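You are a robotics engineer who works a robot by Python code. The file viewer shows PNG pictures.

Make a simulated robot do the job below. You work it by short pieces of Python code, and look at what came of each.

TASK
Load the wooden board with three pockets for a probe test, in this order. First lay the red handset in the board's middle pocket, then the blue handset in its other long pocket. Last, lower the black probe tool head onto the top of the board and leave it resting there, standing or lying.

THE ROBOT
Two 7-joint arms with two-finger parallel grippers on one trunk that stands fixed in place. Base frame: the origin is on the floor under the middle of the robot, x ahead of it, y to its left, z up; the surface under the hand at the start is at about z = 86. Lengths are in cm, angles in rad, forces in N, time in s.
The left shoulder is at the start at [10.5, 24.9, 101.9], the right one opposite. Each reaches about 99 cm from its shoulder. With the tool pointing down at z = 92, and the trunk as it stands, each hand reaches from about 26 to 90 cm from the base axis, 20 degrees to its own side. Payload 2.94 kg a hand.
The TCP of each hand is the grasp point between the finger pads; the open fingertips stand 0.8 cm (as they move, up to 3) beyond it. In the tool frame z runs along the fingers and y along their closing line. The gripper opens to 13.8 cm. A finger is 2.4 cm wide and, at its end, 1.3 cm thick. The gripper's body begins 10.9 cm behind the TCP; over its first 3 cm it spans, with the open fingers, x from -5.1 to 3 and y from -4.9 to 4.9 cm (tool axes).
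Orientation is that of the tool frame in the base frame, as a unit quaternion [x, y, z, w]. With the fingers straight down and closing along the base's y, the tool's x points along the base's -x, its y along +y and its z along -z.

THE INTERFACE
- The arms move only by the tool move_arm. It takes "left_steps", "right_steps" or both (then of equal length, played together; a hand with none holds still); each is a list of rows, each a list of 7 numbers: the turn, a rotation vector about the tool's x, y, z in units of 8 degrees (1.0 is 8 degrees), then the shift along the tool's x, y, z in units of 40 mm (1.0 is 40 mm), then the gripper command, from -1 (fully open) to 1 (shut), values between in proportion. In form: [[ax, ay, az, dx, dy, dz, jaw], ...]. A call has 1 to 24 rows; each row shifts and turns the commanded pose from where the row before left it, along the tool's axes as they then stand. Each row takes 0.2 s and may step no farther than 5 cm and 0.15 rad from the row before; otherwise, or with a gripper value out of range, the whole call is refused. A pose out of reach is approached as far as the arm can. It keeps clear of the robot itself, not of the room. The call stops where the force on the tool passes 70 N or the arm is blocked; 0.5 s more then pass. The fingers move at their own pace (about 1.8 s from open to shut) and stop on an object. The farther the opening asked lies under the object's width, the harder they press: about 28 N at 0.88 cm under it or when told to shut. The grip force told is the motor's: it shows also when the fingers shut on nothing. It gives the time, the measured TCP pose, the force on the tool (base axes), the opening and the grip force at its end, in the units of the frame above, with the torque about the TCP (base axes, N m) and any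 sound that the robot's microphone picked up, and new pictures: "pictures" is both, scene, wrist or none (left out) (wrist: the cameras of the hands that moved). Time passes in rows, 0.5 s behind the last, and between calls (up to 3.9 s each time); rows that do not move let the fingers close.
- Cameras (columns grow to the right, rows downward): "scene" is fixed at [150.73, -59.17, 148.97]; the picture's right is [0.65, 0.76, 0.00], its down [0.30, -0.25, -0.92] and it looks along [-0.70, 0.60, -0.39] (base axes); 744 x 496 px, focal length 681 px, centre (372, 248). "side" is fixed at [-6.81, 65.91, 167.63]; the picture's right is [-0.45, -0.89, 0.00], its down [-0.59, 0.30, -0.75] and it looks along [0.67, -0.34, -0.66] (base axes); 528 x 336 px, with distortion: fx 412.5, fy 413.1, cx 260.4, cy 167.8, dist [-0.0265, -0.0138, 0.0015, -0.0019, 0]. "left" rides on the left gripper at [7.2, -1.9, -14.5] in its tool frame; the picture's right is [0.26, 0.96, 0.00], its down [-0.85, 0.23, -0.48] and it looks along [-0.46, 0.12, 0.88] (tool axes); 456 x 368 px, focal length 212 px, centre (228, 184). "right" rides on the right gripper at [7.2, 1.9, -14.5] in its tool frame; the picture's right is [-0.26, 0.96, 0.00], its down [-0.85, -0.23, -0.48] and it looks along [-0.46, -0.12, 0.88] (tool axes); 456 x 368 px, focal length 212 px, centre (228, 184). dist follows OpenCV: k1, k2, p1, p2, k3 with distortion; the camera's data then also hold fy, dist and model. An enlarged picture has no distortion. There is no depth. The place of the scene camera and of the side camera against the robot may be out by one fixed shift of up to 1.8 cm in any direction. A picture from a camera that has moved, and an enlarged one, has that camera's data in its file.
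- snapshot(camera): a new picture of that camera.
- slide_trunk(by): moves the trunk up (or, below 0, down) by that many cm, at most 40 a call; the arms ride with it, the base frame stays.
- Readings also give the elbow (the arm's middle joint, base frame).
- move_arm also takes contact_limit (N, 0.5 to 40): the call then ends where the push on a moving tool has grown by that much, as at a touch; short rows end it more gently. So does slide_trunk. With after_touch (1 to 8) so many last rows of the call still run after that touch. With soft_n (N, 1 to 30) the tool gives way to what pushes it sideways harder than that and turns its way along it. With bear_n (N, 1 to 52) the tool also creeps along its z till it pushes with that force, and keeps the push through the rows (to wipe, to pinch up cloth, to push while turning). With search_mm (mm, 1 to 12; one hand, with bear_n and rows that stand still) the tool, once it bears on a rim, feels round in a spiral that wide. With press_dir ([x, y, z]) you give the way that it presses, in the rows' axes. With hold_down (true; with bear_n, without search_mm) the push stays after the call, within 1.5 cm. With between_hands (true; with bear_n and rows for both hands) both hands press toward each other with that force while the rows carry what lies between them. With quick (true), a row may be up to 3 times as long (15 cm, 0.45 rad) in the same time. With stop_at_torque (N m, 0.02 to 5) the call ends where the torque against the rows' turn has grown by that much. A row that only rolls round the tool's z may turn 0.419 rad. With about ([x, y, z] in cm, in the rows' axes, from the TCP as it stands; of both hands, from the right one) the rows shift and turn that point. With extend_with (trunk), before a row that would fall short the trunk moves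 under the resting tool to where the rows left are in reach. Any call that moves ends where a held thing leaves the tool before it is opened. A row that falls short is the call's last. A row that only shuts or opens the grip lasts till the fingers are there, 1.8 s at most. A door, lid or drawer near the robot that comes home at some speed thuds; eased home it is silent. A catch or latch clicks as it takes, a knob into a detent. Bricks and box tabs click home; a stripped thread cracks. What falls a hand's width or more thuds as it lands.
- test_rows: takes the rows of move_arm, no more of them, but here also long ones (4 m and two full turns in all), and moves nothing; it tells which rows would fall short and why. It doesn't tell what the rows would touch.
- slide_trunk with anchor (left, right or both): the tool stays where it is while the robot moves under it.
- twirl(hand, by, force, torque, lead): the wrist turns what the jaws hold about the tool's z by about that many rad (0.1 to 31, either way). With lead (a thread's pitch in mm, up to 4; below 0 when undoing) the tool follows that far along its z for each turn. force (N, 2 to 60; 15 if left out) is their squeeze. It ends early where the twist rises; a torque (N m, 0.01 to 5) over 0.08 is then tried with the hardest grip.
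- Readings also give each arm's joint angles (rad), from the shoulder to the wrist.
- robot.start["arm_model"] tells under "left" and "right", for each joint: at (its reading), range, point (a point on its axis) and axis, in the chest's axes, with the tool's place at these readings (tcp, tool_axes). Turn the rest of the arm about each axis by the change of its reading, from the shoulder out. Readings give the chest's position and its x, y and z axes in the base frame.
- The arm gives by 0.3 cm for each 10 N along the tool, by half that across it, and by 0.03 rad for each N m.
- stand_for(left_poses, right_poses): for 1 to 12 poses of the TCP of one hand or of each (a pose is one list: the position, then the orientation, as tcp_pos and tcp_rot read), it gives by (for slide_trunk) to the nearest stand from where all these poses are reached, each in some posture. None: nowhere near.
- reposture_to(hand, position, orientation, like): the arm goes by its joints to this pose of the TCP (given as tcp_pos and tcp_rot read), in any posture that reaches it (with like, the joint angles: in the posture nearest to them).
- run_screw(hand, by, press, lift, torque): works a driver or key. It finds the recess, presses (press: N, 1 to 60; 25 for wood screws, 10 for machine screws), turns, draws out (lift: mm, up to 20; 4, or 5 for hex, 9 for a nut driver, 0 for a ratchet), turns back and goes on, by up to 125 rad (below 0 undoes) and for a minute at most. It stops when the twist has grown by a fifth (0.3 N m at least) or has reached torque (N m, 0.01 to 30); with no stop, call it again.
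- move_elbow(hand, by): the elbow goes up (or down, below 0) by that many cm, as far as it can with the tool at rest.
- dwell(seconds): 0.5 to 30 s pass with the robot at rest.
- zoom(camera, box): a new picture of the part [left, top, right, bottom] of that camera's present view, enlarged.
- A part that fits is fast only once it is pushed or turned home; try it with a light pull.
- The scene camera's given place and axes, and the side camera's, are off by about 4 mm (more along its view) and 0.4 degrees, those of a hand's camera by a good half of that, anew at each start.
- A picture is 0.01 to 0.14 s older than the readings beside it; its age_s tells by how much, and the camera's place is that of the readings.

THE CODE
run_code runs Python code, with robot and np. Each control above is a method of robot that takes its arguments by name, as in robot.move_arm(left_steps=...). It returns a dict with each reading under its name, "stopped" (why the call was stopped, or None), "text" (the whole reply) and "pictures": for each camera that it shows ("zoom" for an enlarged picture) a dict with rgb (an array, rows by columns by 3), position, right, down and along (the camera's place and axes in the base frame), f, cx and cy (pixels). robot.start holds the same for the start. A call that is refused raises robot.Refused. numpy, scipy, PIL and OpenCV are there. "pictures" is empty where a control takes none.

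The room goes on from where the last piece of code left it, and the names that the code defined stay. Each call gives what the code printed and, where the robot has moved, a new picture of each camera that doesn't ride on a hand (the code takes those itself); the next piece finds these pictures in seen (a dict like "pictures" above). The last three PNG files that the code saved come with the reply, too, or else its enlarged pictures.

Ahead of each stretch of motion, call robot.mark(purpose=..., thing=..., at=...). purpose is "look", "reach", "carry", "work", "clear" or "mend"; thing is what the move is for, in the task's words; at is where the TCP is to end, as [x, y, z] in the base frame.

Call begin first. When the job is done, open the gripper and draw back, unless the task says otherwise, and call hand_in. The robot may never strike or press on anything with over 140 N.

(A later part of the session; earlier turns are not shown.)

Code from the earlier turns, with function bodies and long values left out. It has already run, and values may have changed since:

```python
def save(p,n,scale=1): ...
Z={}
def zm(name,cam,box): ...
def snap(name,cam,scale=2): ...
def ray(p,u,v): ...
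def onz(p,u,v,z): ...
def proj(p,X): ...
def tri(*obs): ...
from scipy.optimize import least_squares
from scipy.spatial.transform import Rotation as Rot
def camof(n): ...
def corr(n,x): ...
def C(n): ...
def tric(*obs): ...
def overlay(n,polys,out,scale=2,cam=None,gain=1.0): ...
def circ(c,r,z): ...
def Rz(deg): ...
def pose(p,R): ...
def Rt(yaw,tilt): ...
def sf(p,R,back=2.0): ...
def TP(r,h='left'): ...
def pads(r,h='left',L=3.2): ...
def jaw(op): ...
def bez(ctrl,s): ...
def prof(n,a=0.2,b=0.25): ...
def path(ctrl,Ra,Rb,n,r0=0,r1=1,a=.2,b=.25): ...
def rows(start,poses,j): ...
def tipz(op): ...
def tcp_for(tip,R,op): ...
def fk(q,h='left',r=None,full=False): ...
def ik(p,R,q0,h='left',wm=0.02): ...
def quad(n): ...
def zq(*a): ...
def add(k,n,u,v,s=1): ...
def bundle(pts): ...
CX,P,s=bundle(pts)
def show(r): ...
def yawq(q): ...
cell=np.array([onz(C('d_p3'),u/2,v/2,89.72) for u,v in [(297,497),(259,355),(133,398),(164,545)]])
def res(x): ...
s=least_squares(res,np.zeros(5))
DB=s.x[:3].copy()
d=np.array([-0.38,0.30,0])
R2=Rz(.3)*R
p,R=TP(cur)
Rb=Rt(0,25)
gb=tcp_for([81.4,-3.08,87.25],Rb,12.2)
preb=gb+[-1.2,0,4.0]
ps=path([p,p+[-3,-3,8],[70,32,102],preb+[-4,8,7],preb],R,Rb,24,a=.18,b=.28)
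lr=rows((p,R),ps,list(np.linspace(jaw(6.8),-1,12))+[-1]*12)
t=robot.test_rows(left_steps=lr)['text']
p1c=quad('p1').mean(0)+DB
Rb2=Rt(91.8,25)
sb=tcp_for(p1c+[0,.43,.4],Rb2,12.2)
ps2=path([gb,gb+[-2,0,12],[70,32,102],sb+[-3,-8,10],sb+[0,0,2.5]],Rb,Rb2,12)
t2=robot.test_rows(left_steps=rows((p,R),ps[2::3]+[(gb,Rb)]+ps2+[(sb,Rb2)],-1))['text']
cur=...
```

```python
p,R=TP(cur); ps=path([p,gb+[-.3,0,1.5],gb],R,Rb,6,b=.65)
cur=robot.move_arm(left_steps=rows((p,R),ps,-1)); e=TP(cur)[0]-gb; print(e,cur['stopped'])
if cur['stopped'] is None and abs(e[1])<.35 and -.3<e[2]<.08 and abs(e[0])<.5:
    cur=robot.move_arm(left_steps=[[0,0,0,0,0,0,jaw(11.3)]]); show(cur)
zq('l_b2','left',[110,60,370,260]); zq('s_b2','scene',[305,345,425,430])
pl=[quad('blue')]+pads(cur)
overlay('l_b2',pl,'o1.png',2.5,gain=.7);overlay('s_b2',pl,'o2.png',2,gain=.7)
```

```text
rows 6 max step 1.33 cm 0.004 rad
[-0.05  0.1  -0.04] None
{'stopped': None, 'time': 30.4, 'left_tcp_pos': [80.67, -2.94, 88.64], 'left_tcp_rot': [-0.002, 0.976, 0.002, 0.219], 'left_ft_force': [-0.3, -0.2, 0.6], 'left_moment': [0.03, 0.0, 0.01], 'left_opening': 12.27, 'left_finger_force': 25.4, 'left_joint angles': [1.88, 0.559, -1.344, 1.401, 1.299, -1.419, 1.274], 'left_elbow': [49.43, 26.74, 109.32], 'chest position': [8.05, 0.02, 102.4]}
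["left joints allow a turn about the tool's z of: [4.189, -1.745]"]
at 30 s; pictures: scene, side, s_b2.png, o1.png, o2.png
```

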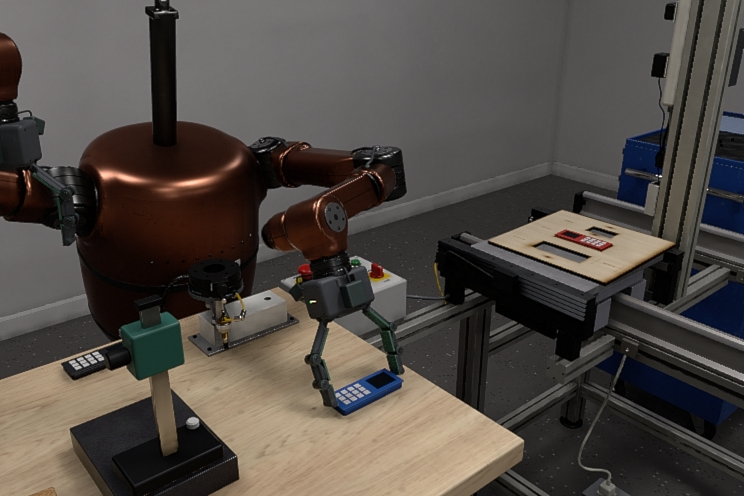

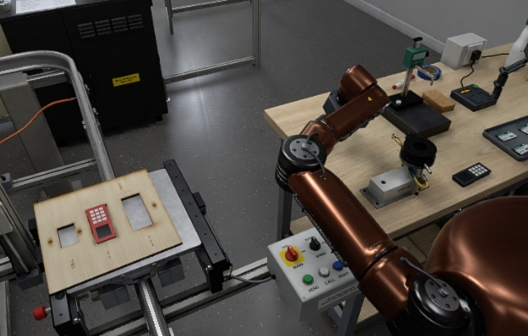

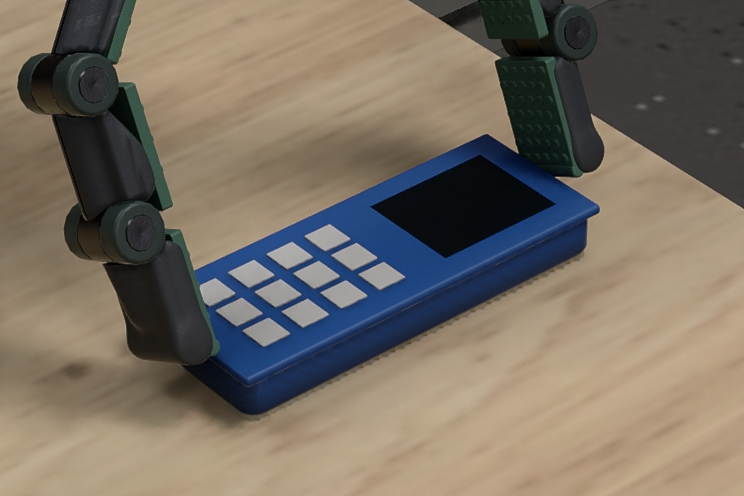

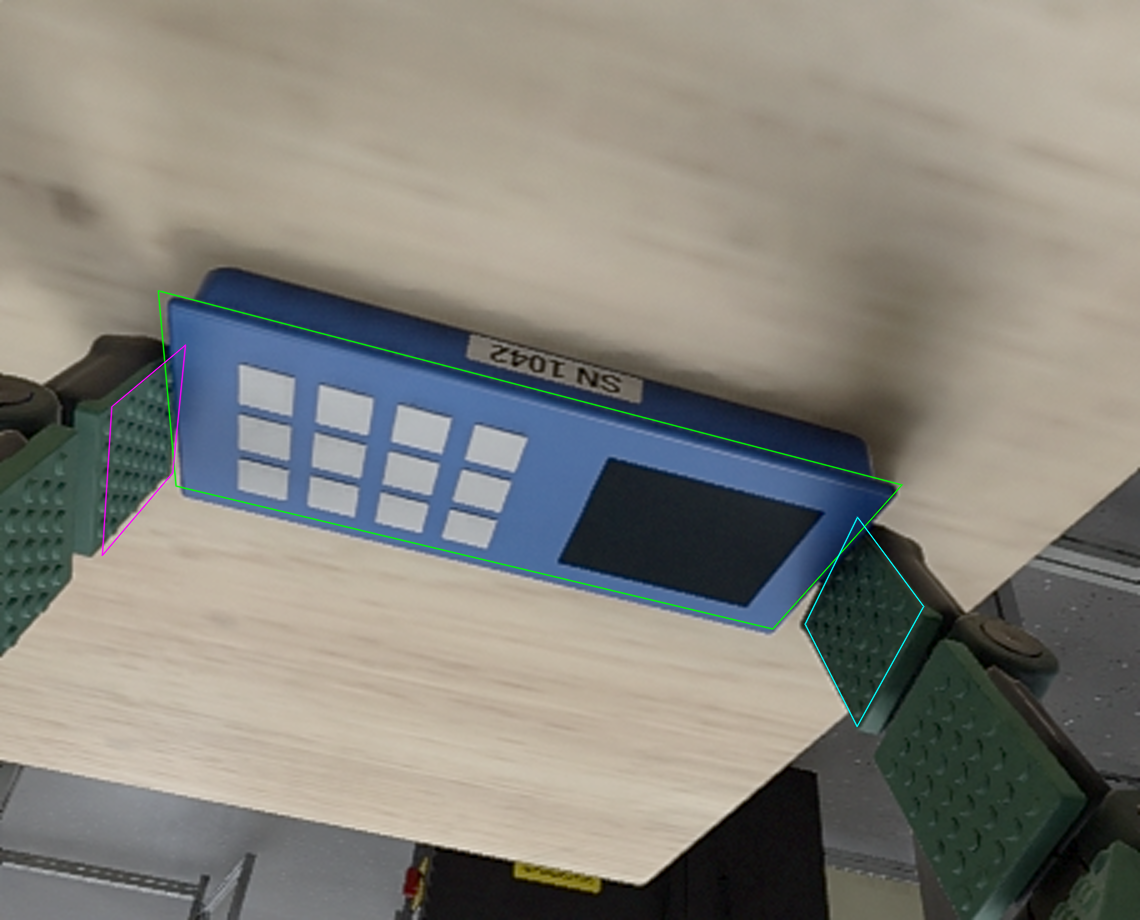

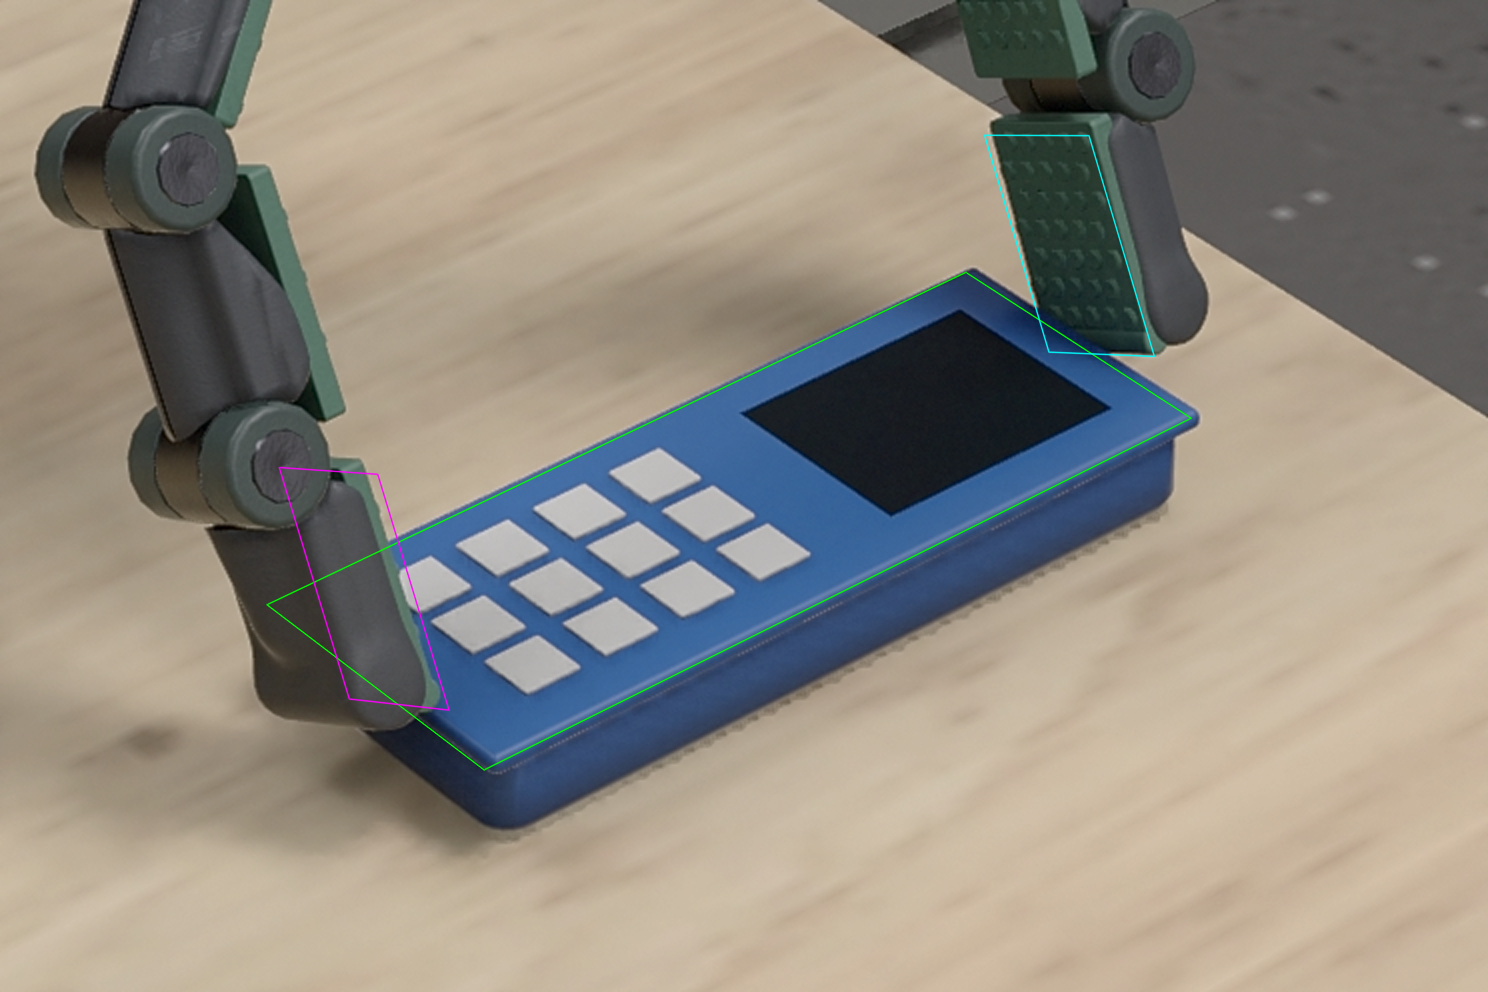

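```python
cur4=cur; pg,Rg=TP(cur)
scb=np.array([tric(('l_b2',a/2.5,b/2.5),('s_b2',c/2,d/2))[0] for a,b,c,d in [(608,457,961,309),(824,512,1112,408),(747,607,891,516),(557,562,740,413)]]); print(scb)
flb=np.array([onz(C('l_b2'),u/2.5,v/2.5,87.41) for u,v in [(167,301),(181,496),(773,633),(899,490)]]); print(flb,flb.mean(0),yawq(flb))
flb_t=Rg.inv().apply(flb-pg); cb_t=flb_t.mean(0)
scb_t=Rg.inv().apply(np.array([onz(C('l_b2'),u/2.5,v/2.5,87.51) for u,v in [(608,457),(824,512),(747,607),(557,562)]])-pg)
Rp=Rz(180+2.0-yawq(flb))*Rg
seat=np.array([p1c[0],p1c[1],90.11+.5])-Rp.apply(cb_t); hover=seat+[0,0,2.8]
ps=path([pg,pg+[-1.5,0,13],[70,30,101],hover+[-2,-7,8],hover],Rg,Rp,24,r0=.06,r1=.94,a=.2,b=.28)
lr=rows((pg,Rg),ps,jaw(11.3))
t=robot.test_rows(left_steps=lr)['text'];print(t)
if 'every row' in t:
    robot.mark(purpose='carry',thing='blue handset',at=list(map(float,seat)))
    cur=robot.move_arm(left_steps=lr); show(cur); print(hover)
    zq('l_b3','left',[110,60,370,260]); zq('s_b3','scene',[505,195,625,280]); zq('d_b3','side',[70,165,190,255])
    p,R=TP(cur); hq=p+R.apply(flb_t)
    overlay('l_b3',[quad('p1')+DB,quad('p2')+DB,hq],'o1.png',2.5,gain=.7);pl=[quad('p1'),quad('p2'),hq-DB];overlay('s_b3',pl,'o2.png',2,gain=.7);overlay('d_b3',pl,'o3.png',2,gain=.7)
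```

```text
[[80.41 -0.34 87.95]
 [81.17  3.31 86.09]
 [81.52  0.48 87.36]
 [80.74 -2.47 88.8 ]]
[[78.81 -9.07 87.41]
 [83.56 -9.08 87.41]
 [83.45  3.09 87.41]
 [78.73  3.06 87.41]] [81.14 -3.   87.41] 90.43590518701461
rows 24 max step 3.85 cm 0.100 rad
every row is in reach
{'stopped': None, 'time': 35.7, 'left_tcp_pos': [71.79, 60.6, 94.56], 'left_tcp_rot': [0.7, -0.681, -0.157, -0.15], 'left_ft_force': [0.7, 0.2, -0.2], 'left_moment': [0.01, 0.01, 0.03], 'left_opening': 12.27, 'left_finger_force': 25.2, 'left_joint angles': [1.822, 1.33, -1.489, 1.251, 1.417, -1.74, 1.864], 'left_elbow': [36.14, 51.61, 113.46], 'chest position': [8.05, 0.06, 102.43]}
["left joints allow a turn about the tool's z of: [4.887, -1.047]"]
[71.47 60.52 94.64]
at 36 s; pictures: scene, side, o1.png, o2.png, o3.png
```

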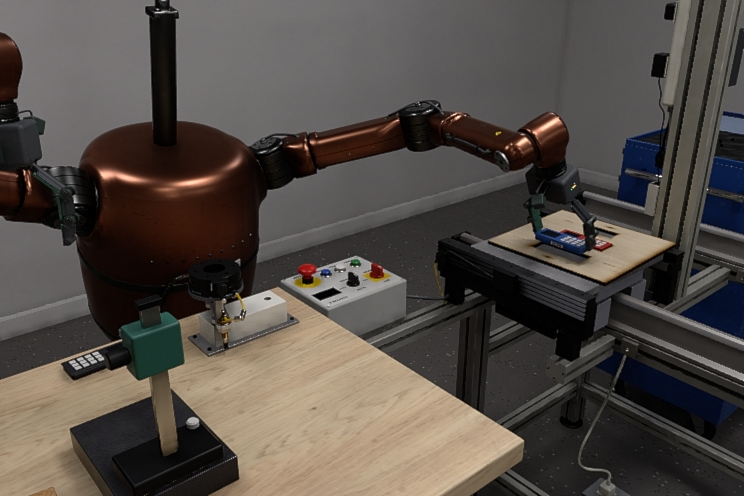

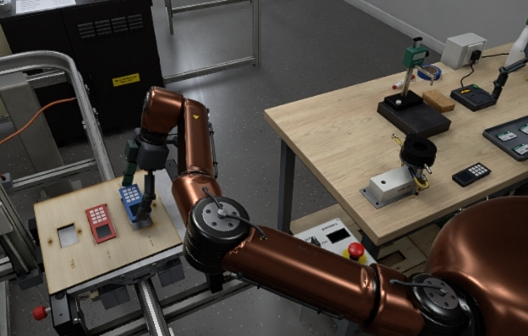

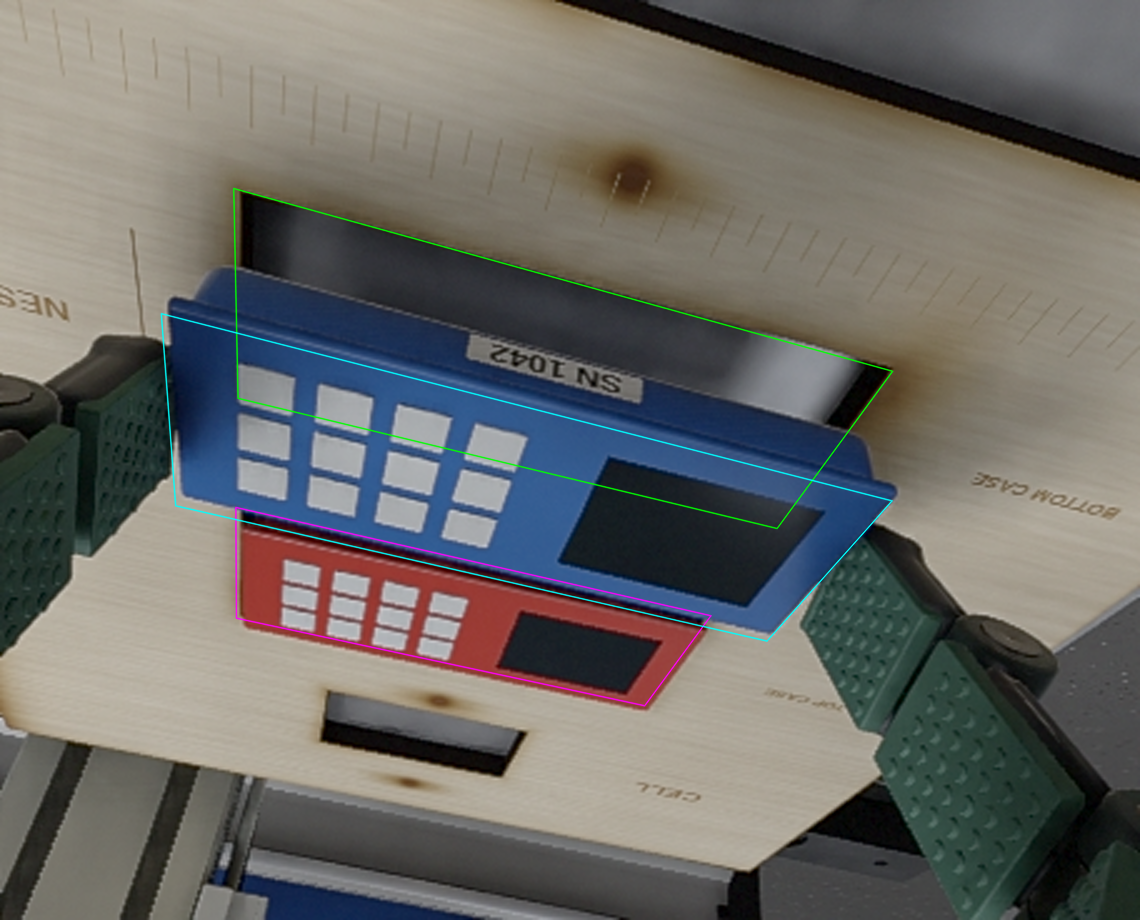

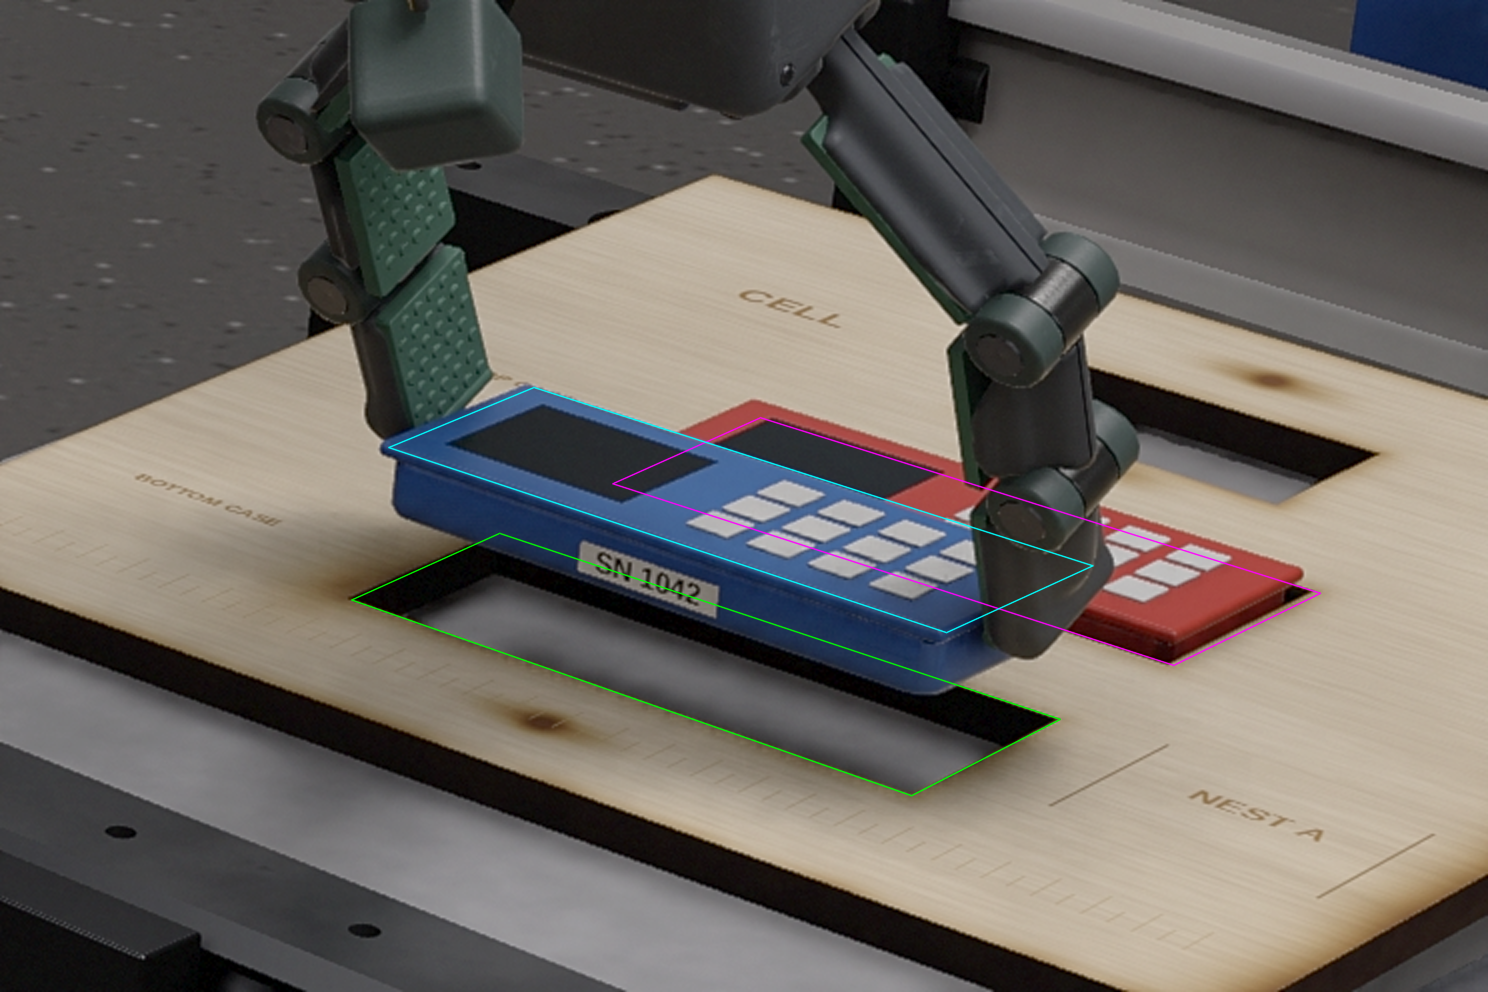

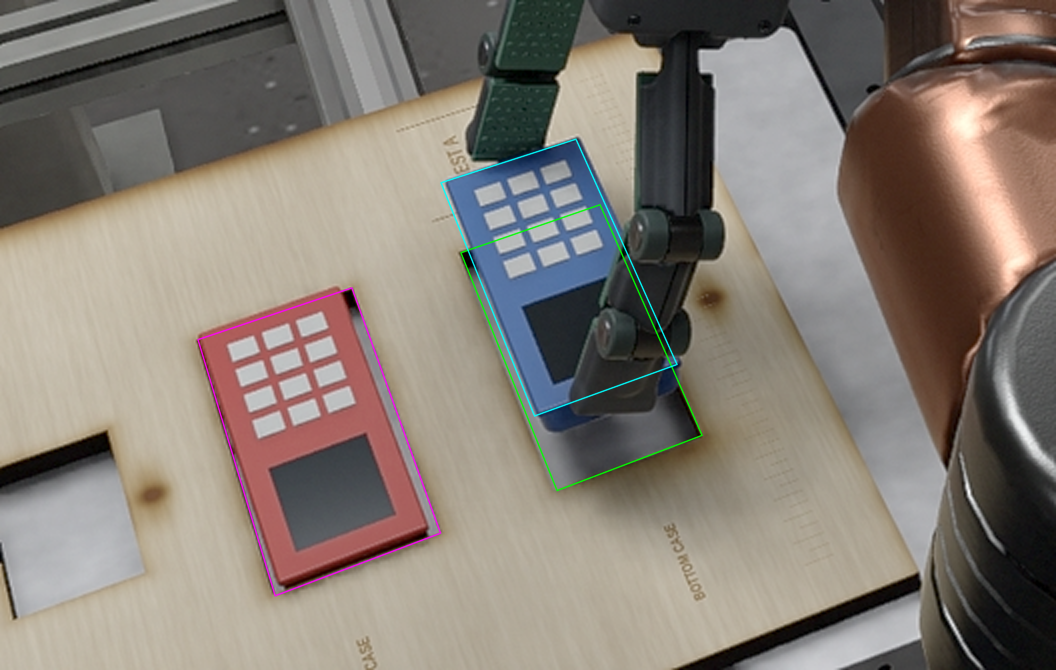

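```python
def rect(c,yaw,L,W,roll=0,pitch=0): return np.array(c)+(Rz(yaw)*Rot.from_euler('xy',[roll,pitch],degrees=True)).apply([[-L/2,-W/2,0],[L/2,-W/2,0],[L/2,W/2,0],[-L/2,W/2,0]])
hob=[('l_b3',1,167/2.5,301/2.5),('l_b3',2,181/2.5,496/2.5),('l_b3',3,773/2.5,633/2.5),('l_b3',0,899/2.5,490/2.5),
('s_b3',0,380/2,449/2),('s_b3',1,936/2,637/2),('s_b3',3,527/2,385/2),('d_b3',1,578/2,138/2),('d_b3',2,446/2,184/2),('d_b3',3,537/2,417/2)]
bob=[(P['p1_far_R'],240,190),(P['p1_near_R'],894,370),(P['p2_near_R'],712,617),(cell[0],527,732),(cell[1],327,690),(cell[2],320,741),(cell[3],503,776),(P['b_near_L'],749,869)]
def res(x):
    c=C('l_b3'); dR=Rot.from_rotvec(x[3:6]*.01); c['position']=c['position']+x[:3]
    for k in('right','down','along'): c[k]=dR.apply(c[k])
    H=rect(x[6:9],x[9],12.22,4.72,x[10],x[11]); r=list(x[3:6]/.5)+list(x[10:12]/.7)
    for n,i,u,v in hob: r+=list(proj(c if n[0]=='l' else C(n),H[i])-[u,v])
    for X,u,v in bob: r+=list(proj(c,X)-[u/2.5,v/2.5])
    return np.array(r)
s=least_squares(res,np.r_[np.zeros(6),71.5,61,93,2,0,0]); print(s.x,np.abs(s.fun).max(),quad('p1').mean(0))
```

```text
[ 0.02 -0.12 -0.26  0.06  0.03 -0.08 71.76 60.88 92.9   1.39  0.29  0.07] 1.8273063628747082 [71.5  60.94 89.72]
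at 36 s; pictures: none, as the robot has not moved
```

```python
p,R=TP(cur); d=np.array([-0.18,0.05,0]); R2=Rz(.25)*R
ps=[(p+d*.7+[0,0,-.45],R2),(p+d+[0,0,-.9],R2)]+[(p+d+[0,0,-z],R2) for z in (1.35,1.7,2.0,2.25,2.45,2.6,2.72,2.84,2.95)]
cur=robot.move_arm(left_steps=rows((p,R),ps,jaw(11.3)),contact_limit=4); show(cur); print(TP(cur)[0]-p)
zq('l_b4','left',[110,60,370,260]); save(Z['l_b4'],'l_b4.png',2); zq('s_b4','scene',[520,212,620,279])
```

```text
rows 11 max step 0.47 cm 0.004 rad
{'stopped': "stopped in row 11 (left hand): the force on the tool changed by as much as was asked; the commanded pose now lies on the row's line, as far along as the tool got", 'time': 38.5, 'left_tcp_pos': [71.43, 60.77, 91.99], 'left_tcp_rot': [0.701, -0.68, -0.156, -0.151], 'left_ft_force': [-1.4, -0.6, 0.6], 'left_moment': [0.0, -0.1, -0.01], 'left_opening': 12.27, 'left_finger_force': 25.4, 'left_joint angles': [1.775, 1.344, -1.482, 1.293, 1.41, -1.702, 1.899], 'left_elbow': [35.98, 52.31, 112.65], 'chest position': [8.02, 0.05, 102.43]}
["left joints allow a turn about the tool's z of: [4.887, -1.047]", "stopped in row 11 (left hand): the force on the tool changed by as much as was asked; the commanded pose now lies on the row's line, as far along as the tool got"]
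[-0.36  0.17 -2.57]
at 38 s; pictures: scene, side, l_b4.png, s_b4.png
```

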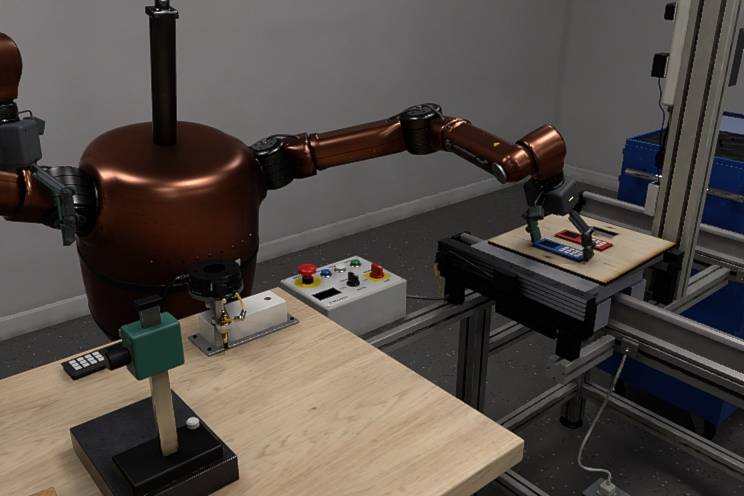

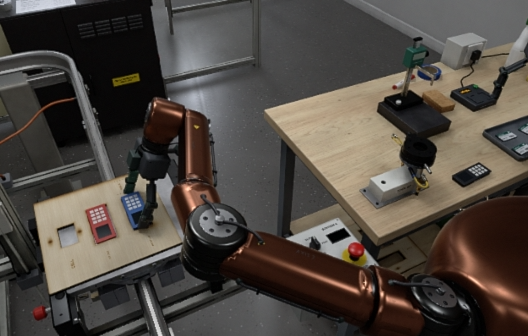

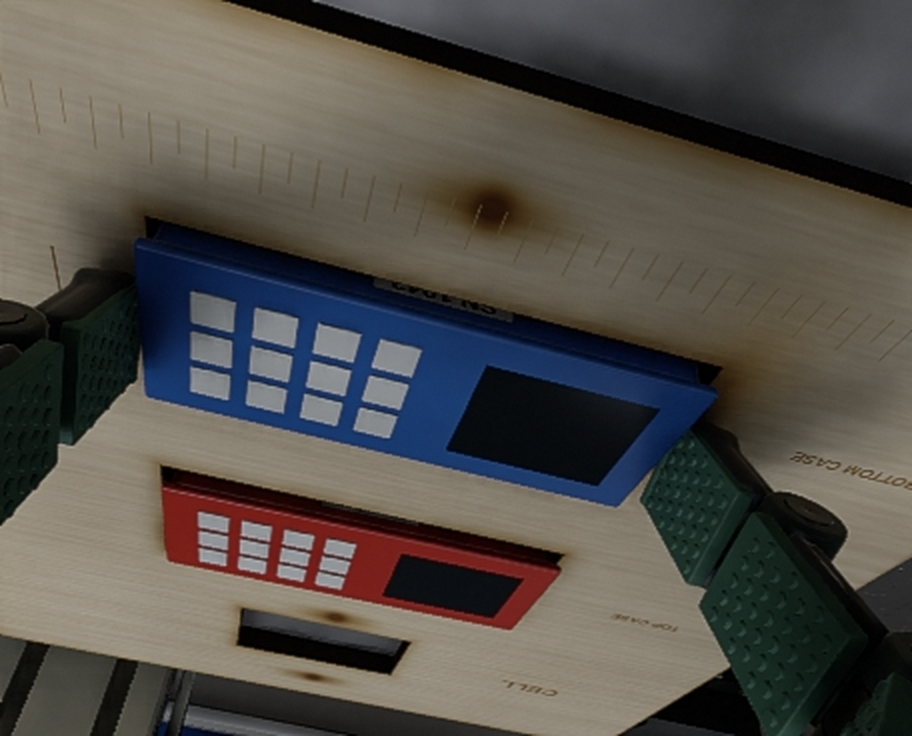

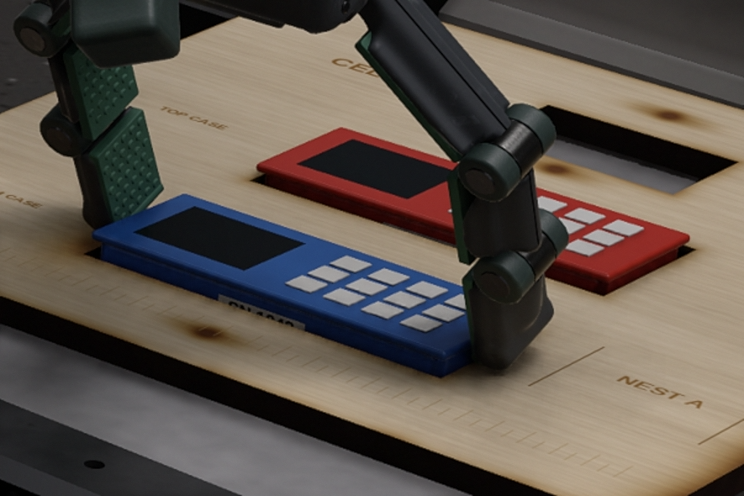

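```python
p,R=TP(cur)
robot.mark(purpose='clear',thing='blue handset',at=list(map(float,p+[0,0,3])))
cur=robot.move_arm(left_steps=rows((p,R),[(p,R),(p+[0,0,1],R),(p+[0,-.3,3],R)],-1)); show(cur)
zq('l_b5','left',[110,40,370,240]); save(Z['l_b5'],'l_b5.png',2); zq('s_b5','scene',[520,212,620,279])
```

```text
rows 3 max step 2.02 cm 0.000 rad
{'stopped': None, 'time': 40.1, 'left_tcp_pos': [71.51, 60.29, 94.89], 'left_tcp_rot': [0.7, -0.681, -0.155, -0.15], 'left_ft_force': [0.8, 0.4, 0.2], 'left_moment': [-0.01, 0.0, 0.0], 'left_opening': 13.79, 'left_finger_force': 0.1, 'left_joint angles': [1.812, 1.34, -1.463, 1.274, 1.41, -1.756, 1.876], 'left_elbow': [36.05, 51.97, 113.42], 'chest position': [8.05, 0.07, 102.42]}
["left joints allow a turn about the tool's z of: [4.887, -1.047]"]
at 40 s; pictures: scene, side, l_b5.png, s_b5.png
```

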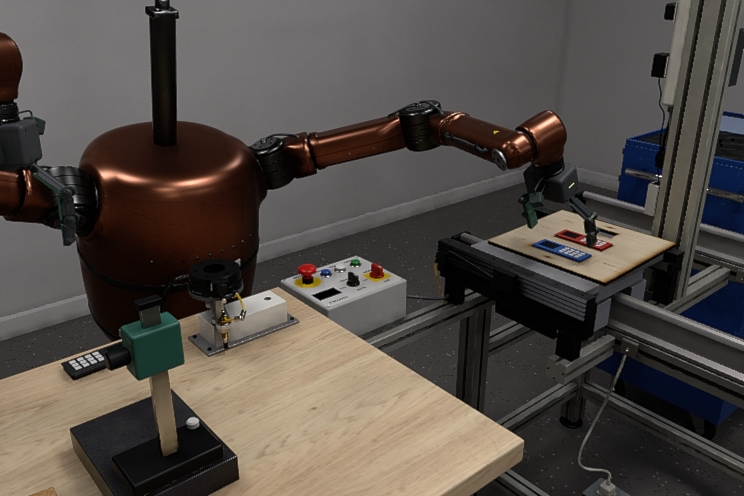

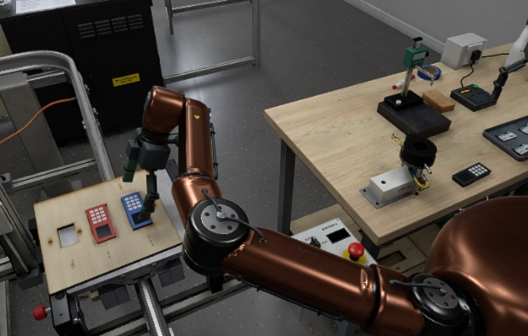

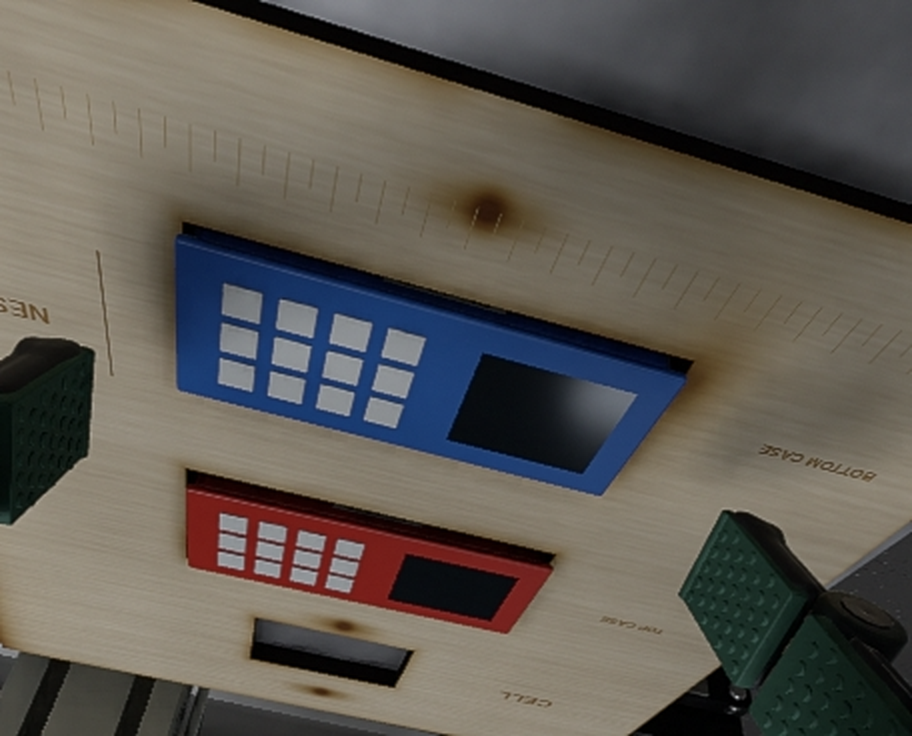

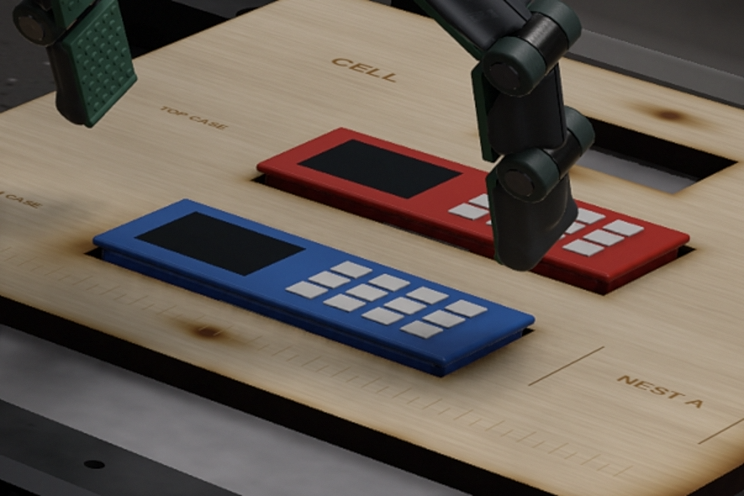

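```python
hc3=tric(('s_probe',265,96),('d_probe2',551/2,146/2),('r_probe',131,218),('l1',59/2,484/2)); print(hc3)
hc3=hc3[0]
npin=tric(('d_probe2',646/2,383/2),('r_probe2',330/2,213/2))[0]; fpin=onz(C('s_probe2'),365,113,npin[2]); print(npin,fpin,(npin+fpin)/2)
hy=np.degrees(np.arctan2(*(fpin-npin)[1::-1])); print('yaw',hy)
def HF(X): return Rz(-hy).apply(np.array(X)-hc3)
zb=91.0+.8
print('ear far',[HF(onz(C('s_probe2'),u,v,zb)) for u,v in [(277,232),(281,248),(298,250)]],'ear near',[HF(onz(C('s_probe2'),u,v,zb)) for u,v in [(235,122),(240,137)]])
print('bar end',[HF(onz(C('s_probe2'),u,v,zb)) for u,v in [(316,288),(350,294),(400,286),(420,262)]])
print('block top',[HF(onz(C('s_probe'),u/2,v/2,hc3[2]-.1)) for u,v in [(516,320),(648,297),(499,290)]])
def finger_pts(op):
    t=tipz(op); out=[]
    for sy in (-1,1):
        for sx in (-1,1):
            for y,z,w in [(0,t,1.2),(1.3,t-.2,1.2),(2.1,t-3.4,1.6),(2.2,t-7.8,1.6)]: out.append([sx*w,sy*(op/2+y),z])
    for sy in(-1,1):
        for x in(-5.1,3): out.append([x,sy*4.9,-10.9])
    return np.array(out)
def hgt(X): return .908*(X[:,1]+4.7)+.419*(X[:,2]+3.85)
for al in (38,42,46):
  for ph in (0,10,15,20):
    Rh=Rt(al-90,ph); wt=-1.9+1.2*np.sin(np.radians(ph)); cen=np.array([0,0,wt/2]); tip=cen+Rh.as_matrix()[:,2]*(-wt/2)/np.cos(np.radians(ph))
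    t=tcp_for(tip,Rh,8.8); F=t+Rh.apply(finger_pts(8.8)); F2=t+Rh.apply(finger_pts(10.4))
    far=F[(F[:,0]>0)&(F[:,2]<0)]
    print(al,ph,'v min far %.2f'%far[:,1].min(),'lying clearance %.2f open %.2f'%(hgt(F).min(),hgt(F2).min()))
```

```text
(array([ 50.76, -11.75, 100.16]), [0.05, 0.09, 0.07, 0.08])
[43.41 -9.32 97.66] [ 58.31 -14.25  97.66] [ 50.86 -11.79  97.66]
yaw -18.33403953526112
ear far [array([ 1.99, -1.59, -8.36]), array([ 2.84, -1.64, -8.36]), array([ 3.1 , -1.27, -8.36])] ear near [array([-4.33, -1.62, -8.36]), array([-3.44, -1.63, -8.36])]
bar end [array([ 5.16, -1.19, -8.36]), array([ 5.76, -0.48, -8.36]), array([ 5.82,  0.71, -8.36]), array([ 4.83,  1.39, -8.36])]
block top [array([ 5.75, -1.29, -0.1 ]), array([ 5.69,  1.36, -0.1 ]), array([ 4.22, -1.38, -0.1 ])]
38 0 v min far 1.76 lying clearance 1.12 open 0.84
38 10 v min far 1.66 lying clearance 1.23 open 0.98
38 15 v min far 1.63 lying clearance 1.29 open 1.07
38 20 v min far 1.61 lying clearance 1.37 open 1.16
42 0 v min far 2.05 lying clearance 0.90 open 0.57
42 10 v min far 1.96 lying clearance 1.00 open 0.72
42 15 v min far 1.92 lying clearance 1.07 open 0.81
42 20 v min far 1.90 lying clearance 1.15 open 0.90
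46 0 v min far 2.33 lying clearance 0.69 open 0.33
46 10 v min far 2.24 lying clearance 0.80 open 0.48
46 15 v min far 2.21 lying clearance 0.87 open 0.56
46 20 v min far 2.19 lying clearance 0.95 open 0.65
at 40 s; pictures: none, as the robot has not moved
```

```python
al,ph=42,12
Rh=Rt(hy+al-90,ph); wt=-1.9+1.2*np.sin(np.radians(ph))
tiph=hc3+[0,0,wt/2]+Rh.as_matrix()[:,2]*(-wt/2)/np.cos(np.radians(ph)); gh=tcp_for(tiph,Rh,8.8); preh=gh-4.5*Rh.as_matrix()[:,2]; print(gh,preh)
p,R=TP(cur)
ps=path([p,p+[-1,-3,8],[64,28,106],preh+[0,12,5],preh],R,Rh,24,a=.13,b=.22)
fs=prof(24,.13,.22); dR0=R*Rt(91.8,25).inv()
ps=[(q,Rot.from_rotvec(dR0.as_rotvec()*(1-f))*Rt(91.8+(hy+al-90-91.8)*f,25+(ph-25)*f)) for (q,_),f in zip(ps,fs)]
lr=rows((p,R),ps,list(np.linspace(-1,jaw(11.5),6))+[jaw(11.5)]*18)
print(robot.test_rows(left_steps=lr)['text'])
Rhead0=Rz(hy); T_R=Rhead0.inv()*Rh; T_p=Rhead0.inv().apply(gh-hc3)
def headpose(cupmid,daz,tilt):
    Rw=Rz(daz+90)*Rot.from_euler('x',tilt,degrees=True); return np.array(cupmid,float)-Rw.apply([0,-.45,-13.05]),Rw
def toolpose(hp): return hp[0]+hp[1].apply(T_p),hp[1]*T_R
for cm,daz in [([68.35,78.2,90.1],-142),([63.2,76.5,90.1],-105)]:
    lay=toolpose(headpose(cm,daz,65.2)); print(lay[0],lay[1].as_matrix()[:,2])
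    up=gh+[0,0,6]; ps2=path([up,up+[2,6,5],[60,40,111],lay[0]+[0,0,10],lay[0]],Rh,lay[1],12)
    print(robot.test_rows(left_steps=rows((p,R),ps[2::3]+[(gh,Rh),(up,Rh)]+ps2,-1))['text'])
    q,e=ik(*lay,[0.64,2.05,-0.57,2.17,0.93,-1.26,-0.39]); print(q,e,fk(q,full=True)[2][3:6])
```

```text
[ 50.62 -11.44 100.95] [ 50.24 -10.58 105.35]
rows 24 max step 3.88 cm 0.140 rad
every row is in reach
[58.54 70.83 96.55] [ 0.73  0.4  -0.55]
rows 22 max step 11.64 cm 0.419 rad
every row is in reach
[ 1.24  2.26 -1.42  2.09  0.72 -0.51 -0.87] 0.0010578286116033214 [array([  5.19,  57.47, 119.45]), array([ 15.76,  59.74, 115.52]), array([ 39.66,  60.61, 110.69])]
[59.8  64.71 96.55] [ 0.35  0.76 -0.55]
rows 22 max step 11.64 cm 0.419 rad
every row is in reach
[ 1.19  1.85 -1.05  2.15  0.8  -1.6  -0.45] 0.0011815690999985467 [array([ 18.49,  60.17, 112.89]), array([ 29.15,  56.3 , 110.91]), array([ 50.87,  45.19, 110.69])]
at 40 s; pictures: scene, side
```

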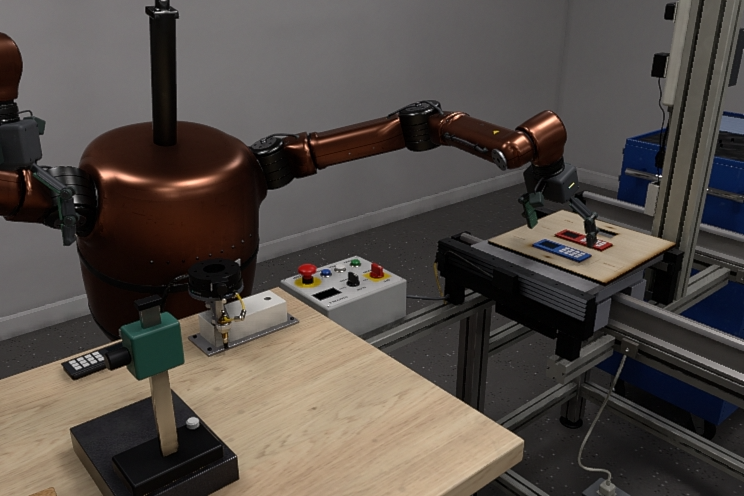

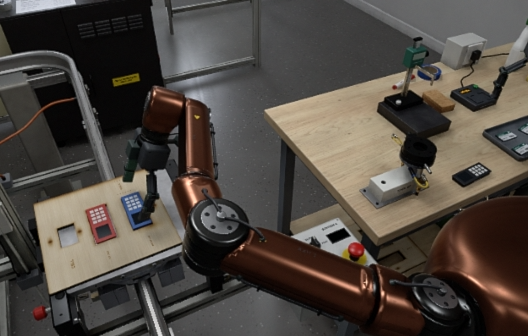

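```python
robot.mark(purpose='reach',thing='black probe tool head',at=list(map(float,gh)))
cur=robot.move_arm(left_steps=lr); show(cur); print(preh)
snap('l_h1','left'); zq('s_h1','scene',[150,205,290,320]); zq('d_h1','side',[370,100,470,190])
fake={'left_tcp_pos':gh,'left_tcp_rot':Rh.as_quat(),'left_opening':8.8}
pl=[circ(hc3,4.4,hc3[2])]+pads(fake)
overlay('l_h1',pl,'o1.png',2.5,gain=.6);overlay('s_h1',pl+pads(cur),'o2.png',2,gain=.6);overlay('d_h1',pl+pads(cur),'o3.png',2,gain=.6)
```

```text
{'stopped': None, 'time': 45.7, 'left_tcp_pos': [50.75, -10.75, 105.19], 'left_tcp_rot': [0.541, 0.835, -0.056, 0.084], 'left_ft_force': [0.1, -0.3, -0.5], 'left_moment': [0.01, -0.04, -0.01], 'left_opening': 11.49, 'left_finger_force': 0.1, 'left_joint angles': [2.138, 0.674, -1.025, 1.857, 1.965, -1.62, 0.607], 'left_elbow': [45.99, 28.44, 120.61], 'chest position': [8.13, -0.05, 102.51]}
["left joints allow a turn about the tool's z of: [3.665, -2.967]"]
[ 50.24 -10.58 105.35]
l_h1 {'position': array([ 44.91,  -2.39, 118.02]), 'right': array([ 0.77,  0.63, -0.05]), 'down': array([ 0.51, -0.58,  0.64]), 'along': array([ 0.37, -0.52, -0.77]), 'f': 211.9, 'cx': 228.0, 'cy': 184.0, 'age_s': 0.051, 'rgb': (368, 456, 3)}
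at 46 s; pictures: scene, side, o1.png, o2.png, o3.png
```

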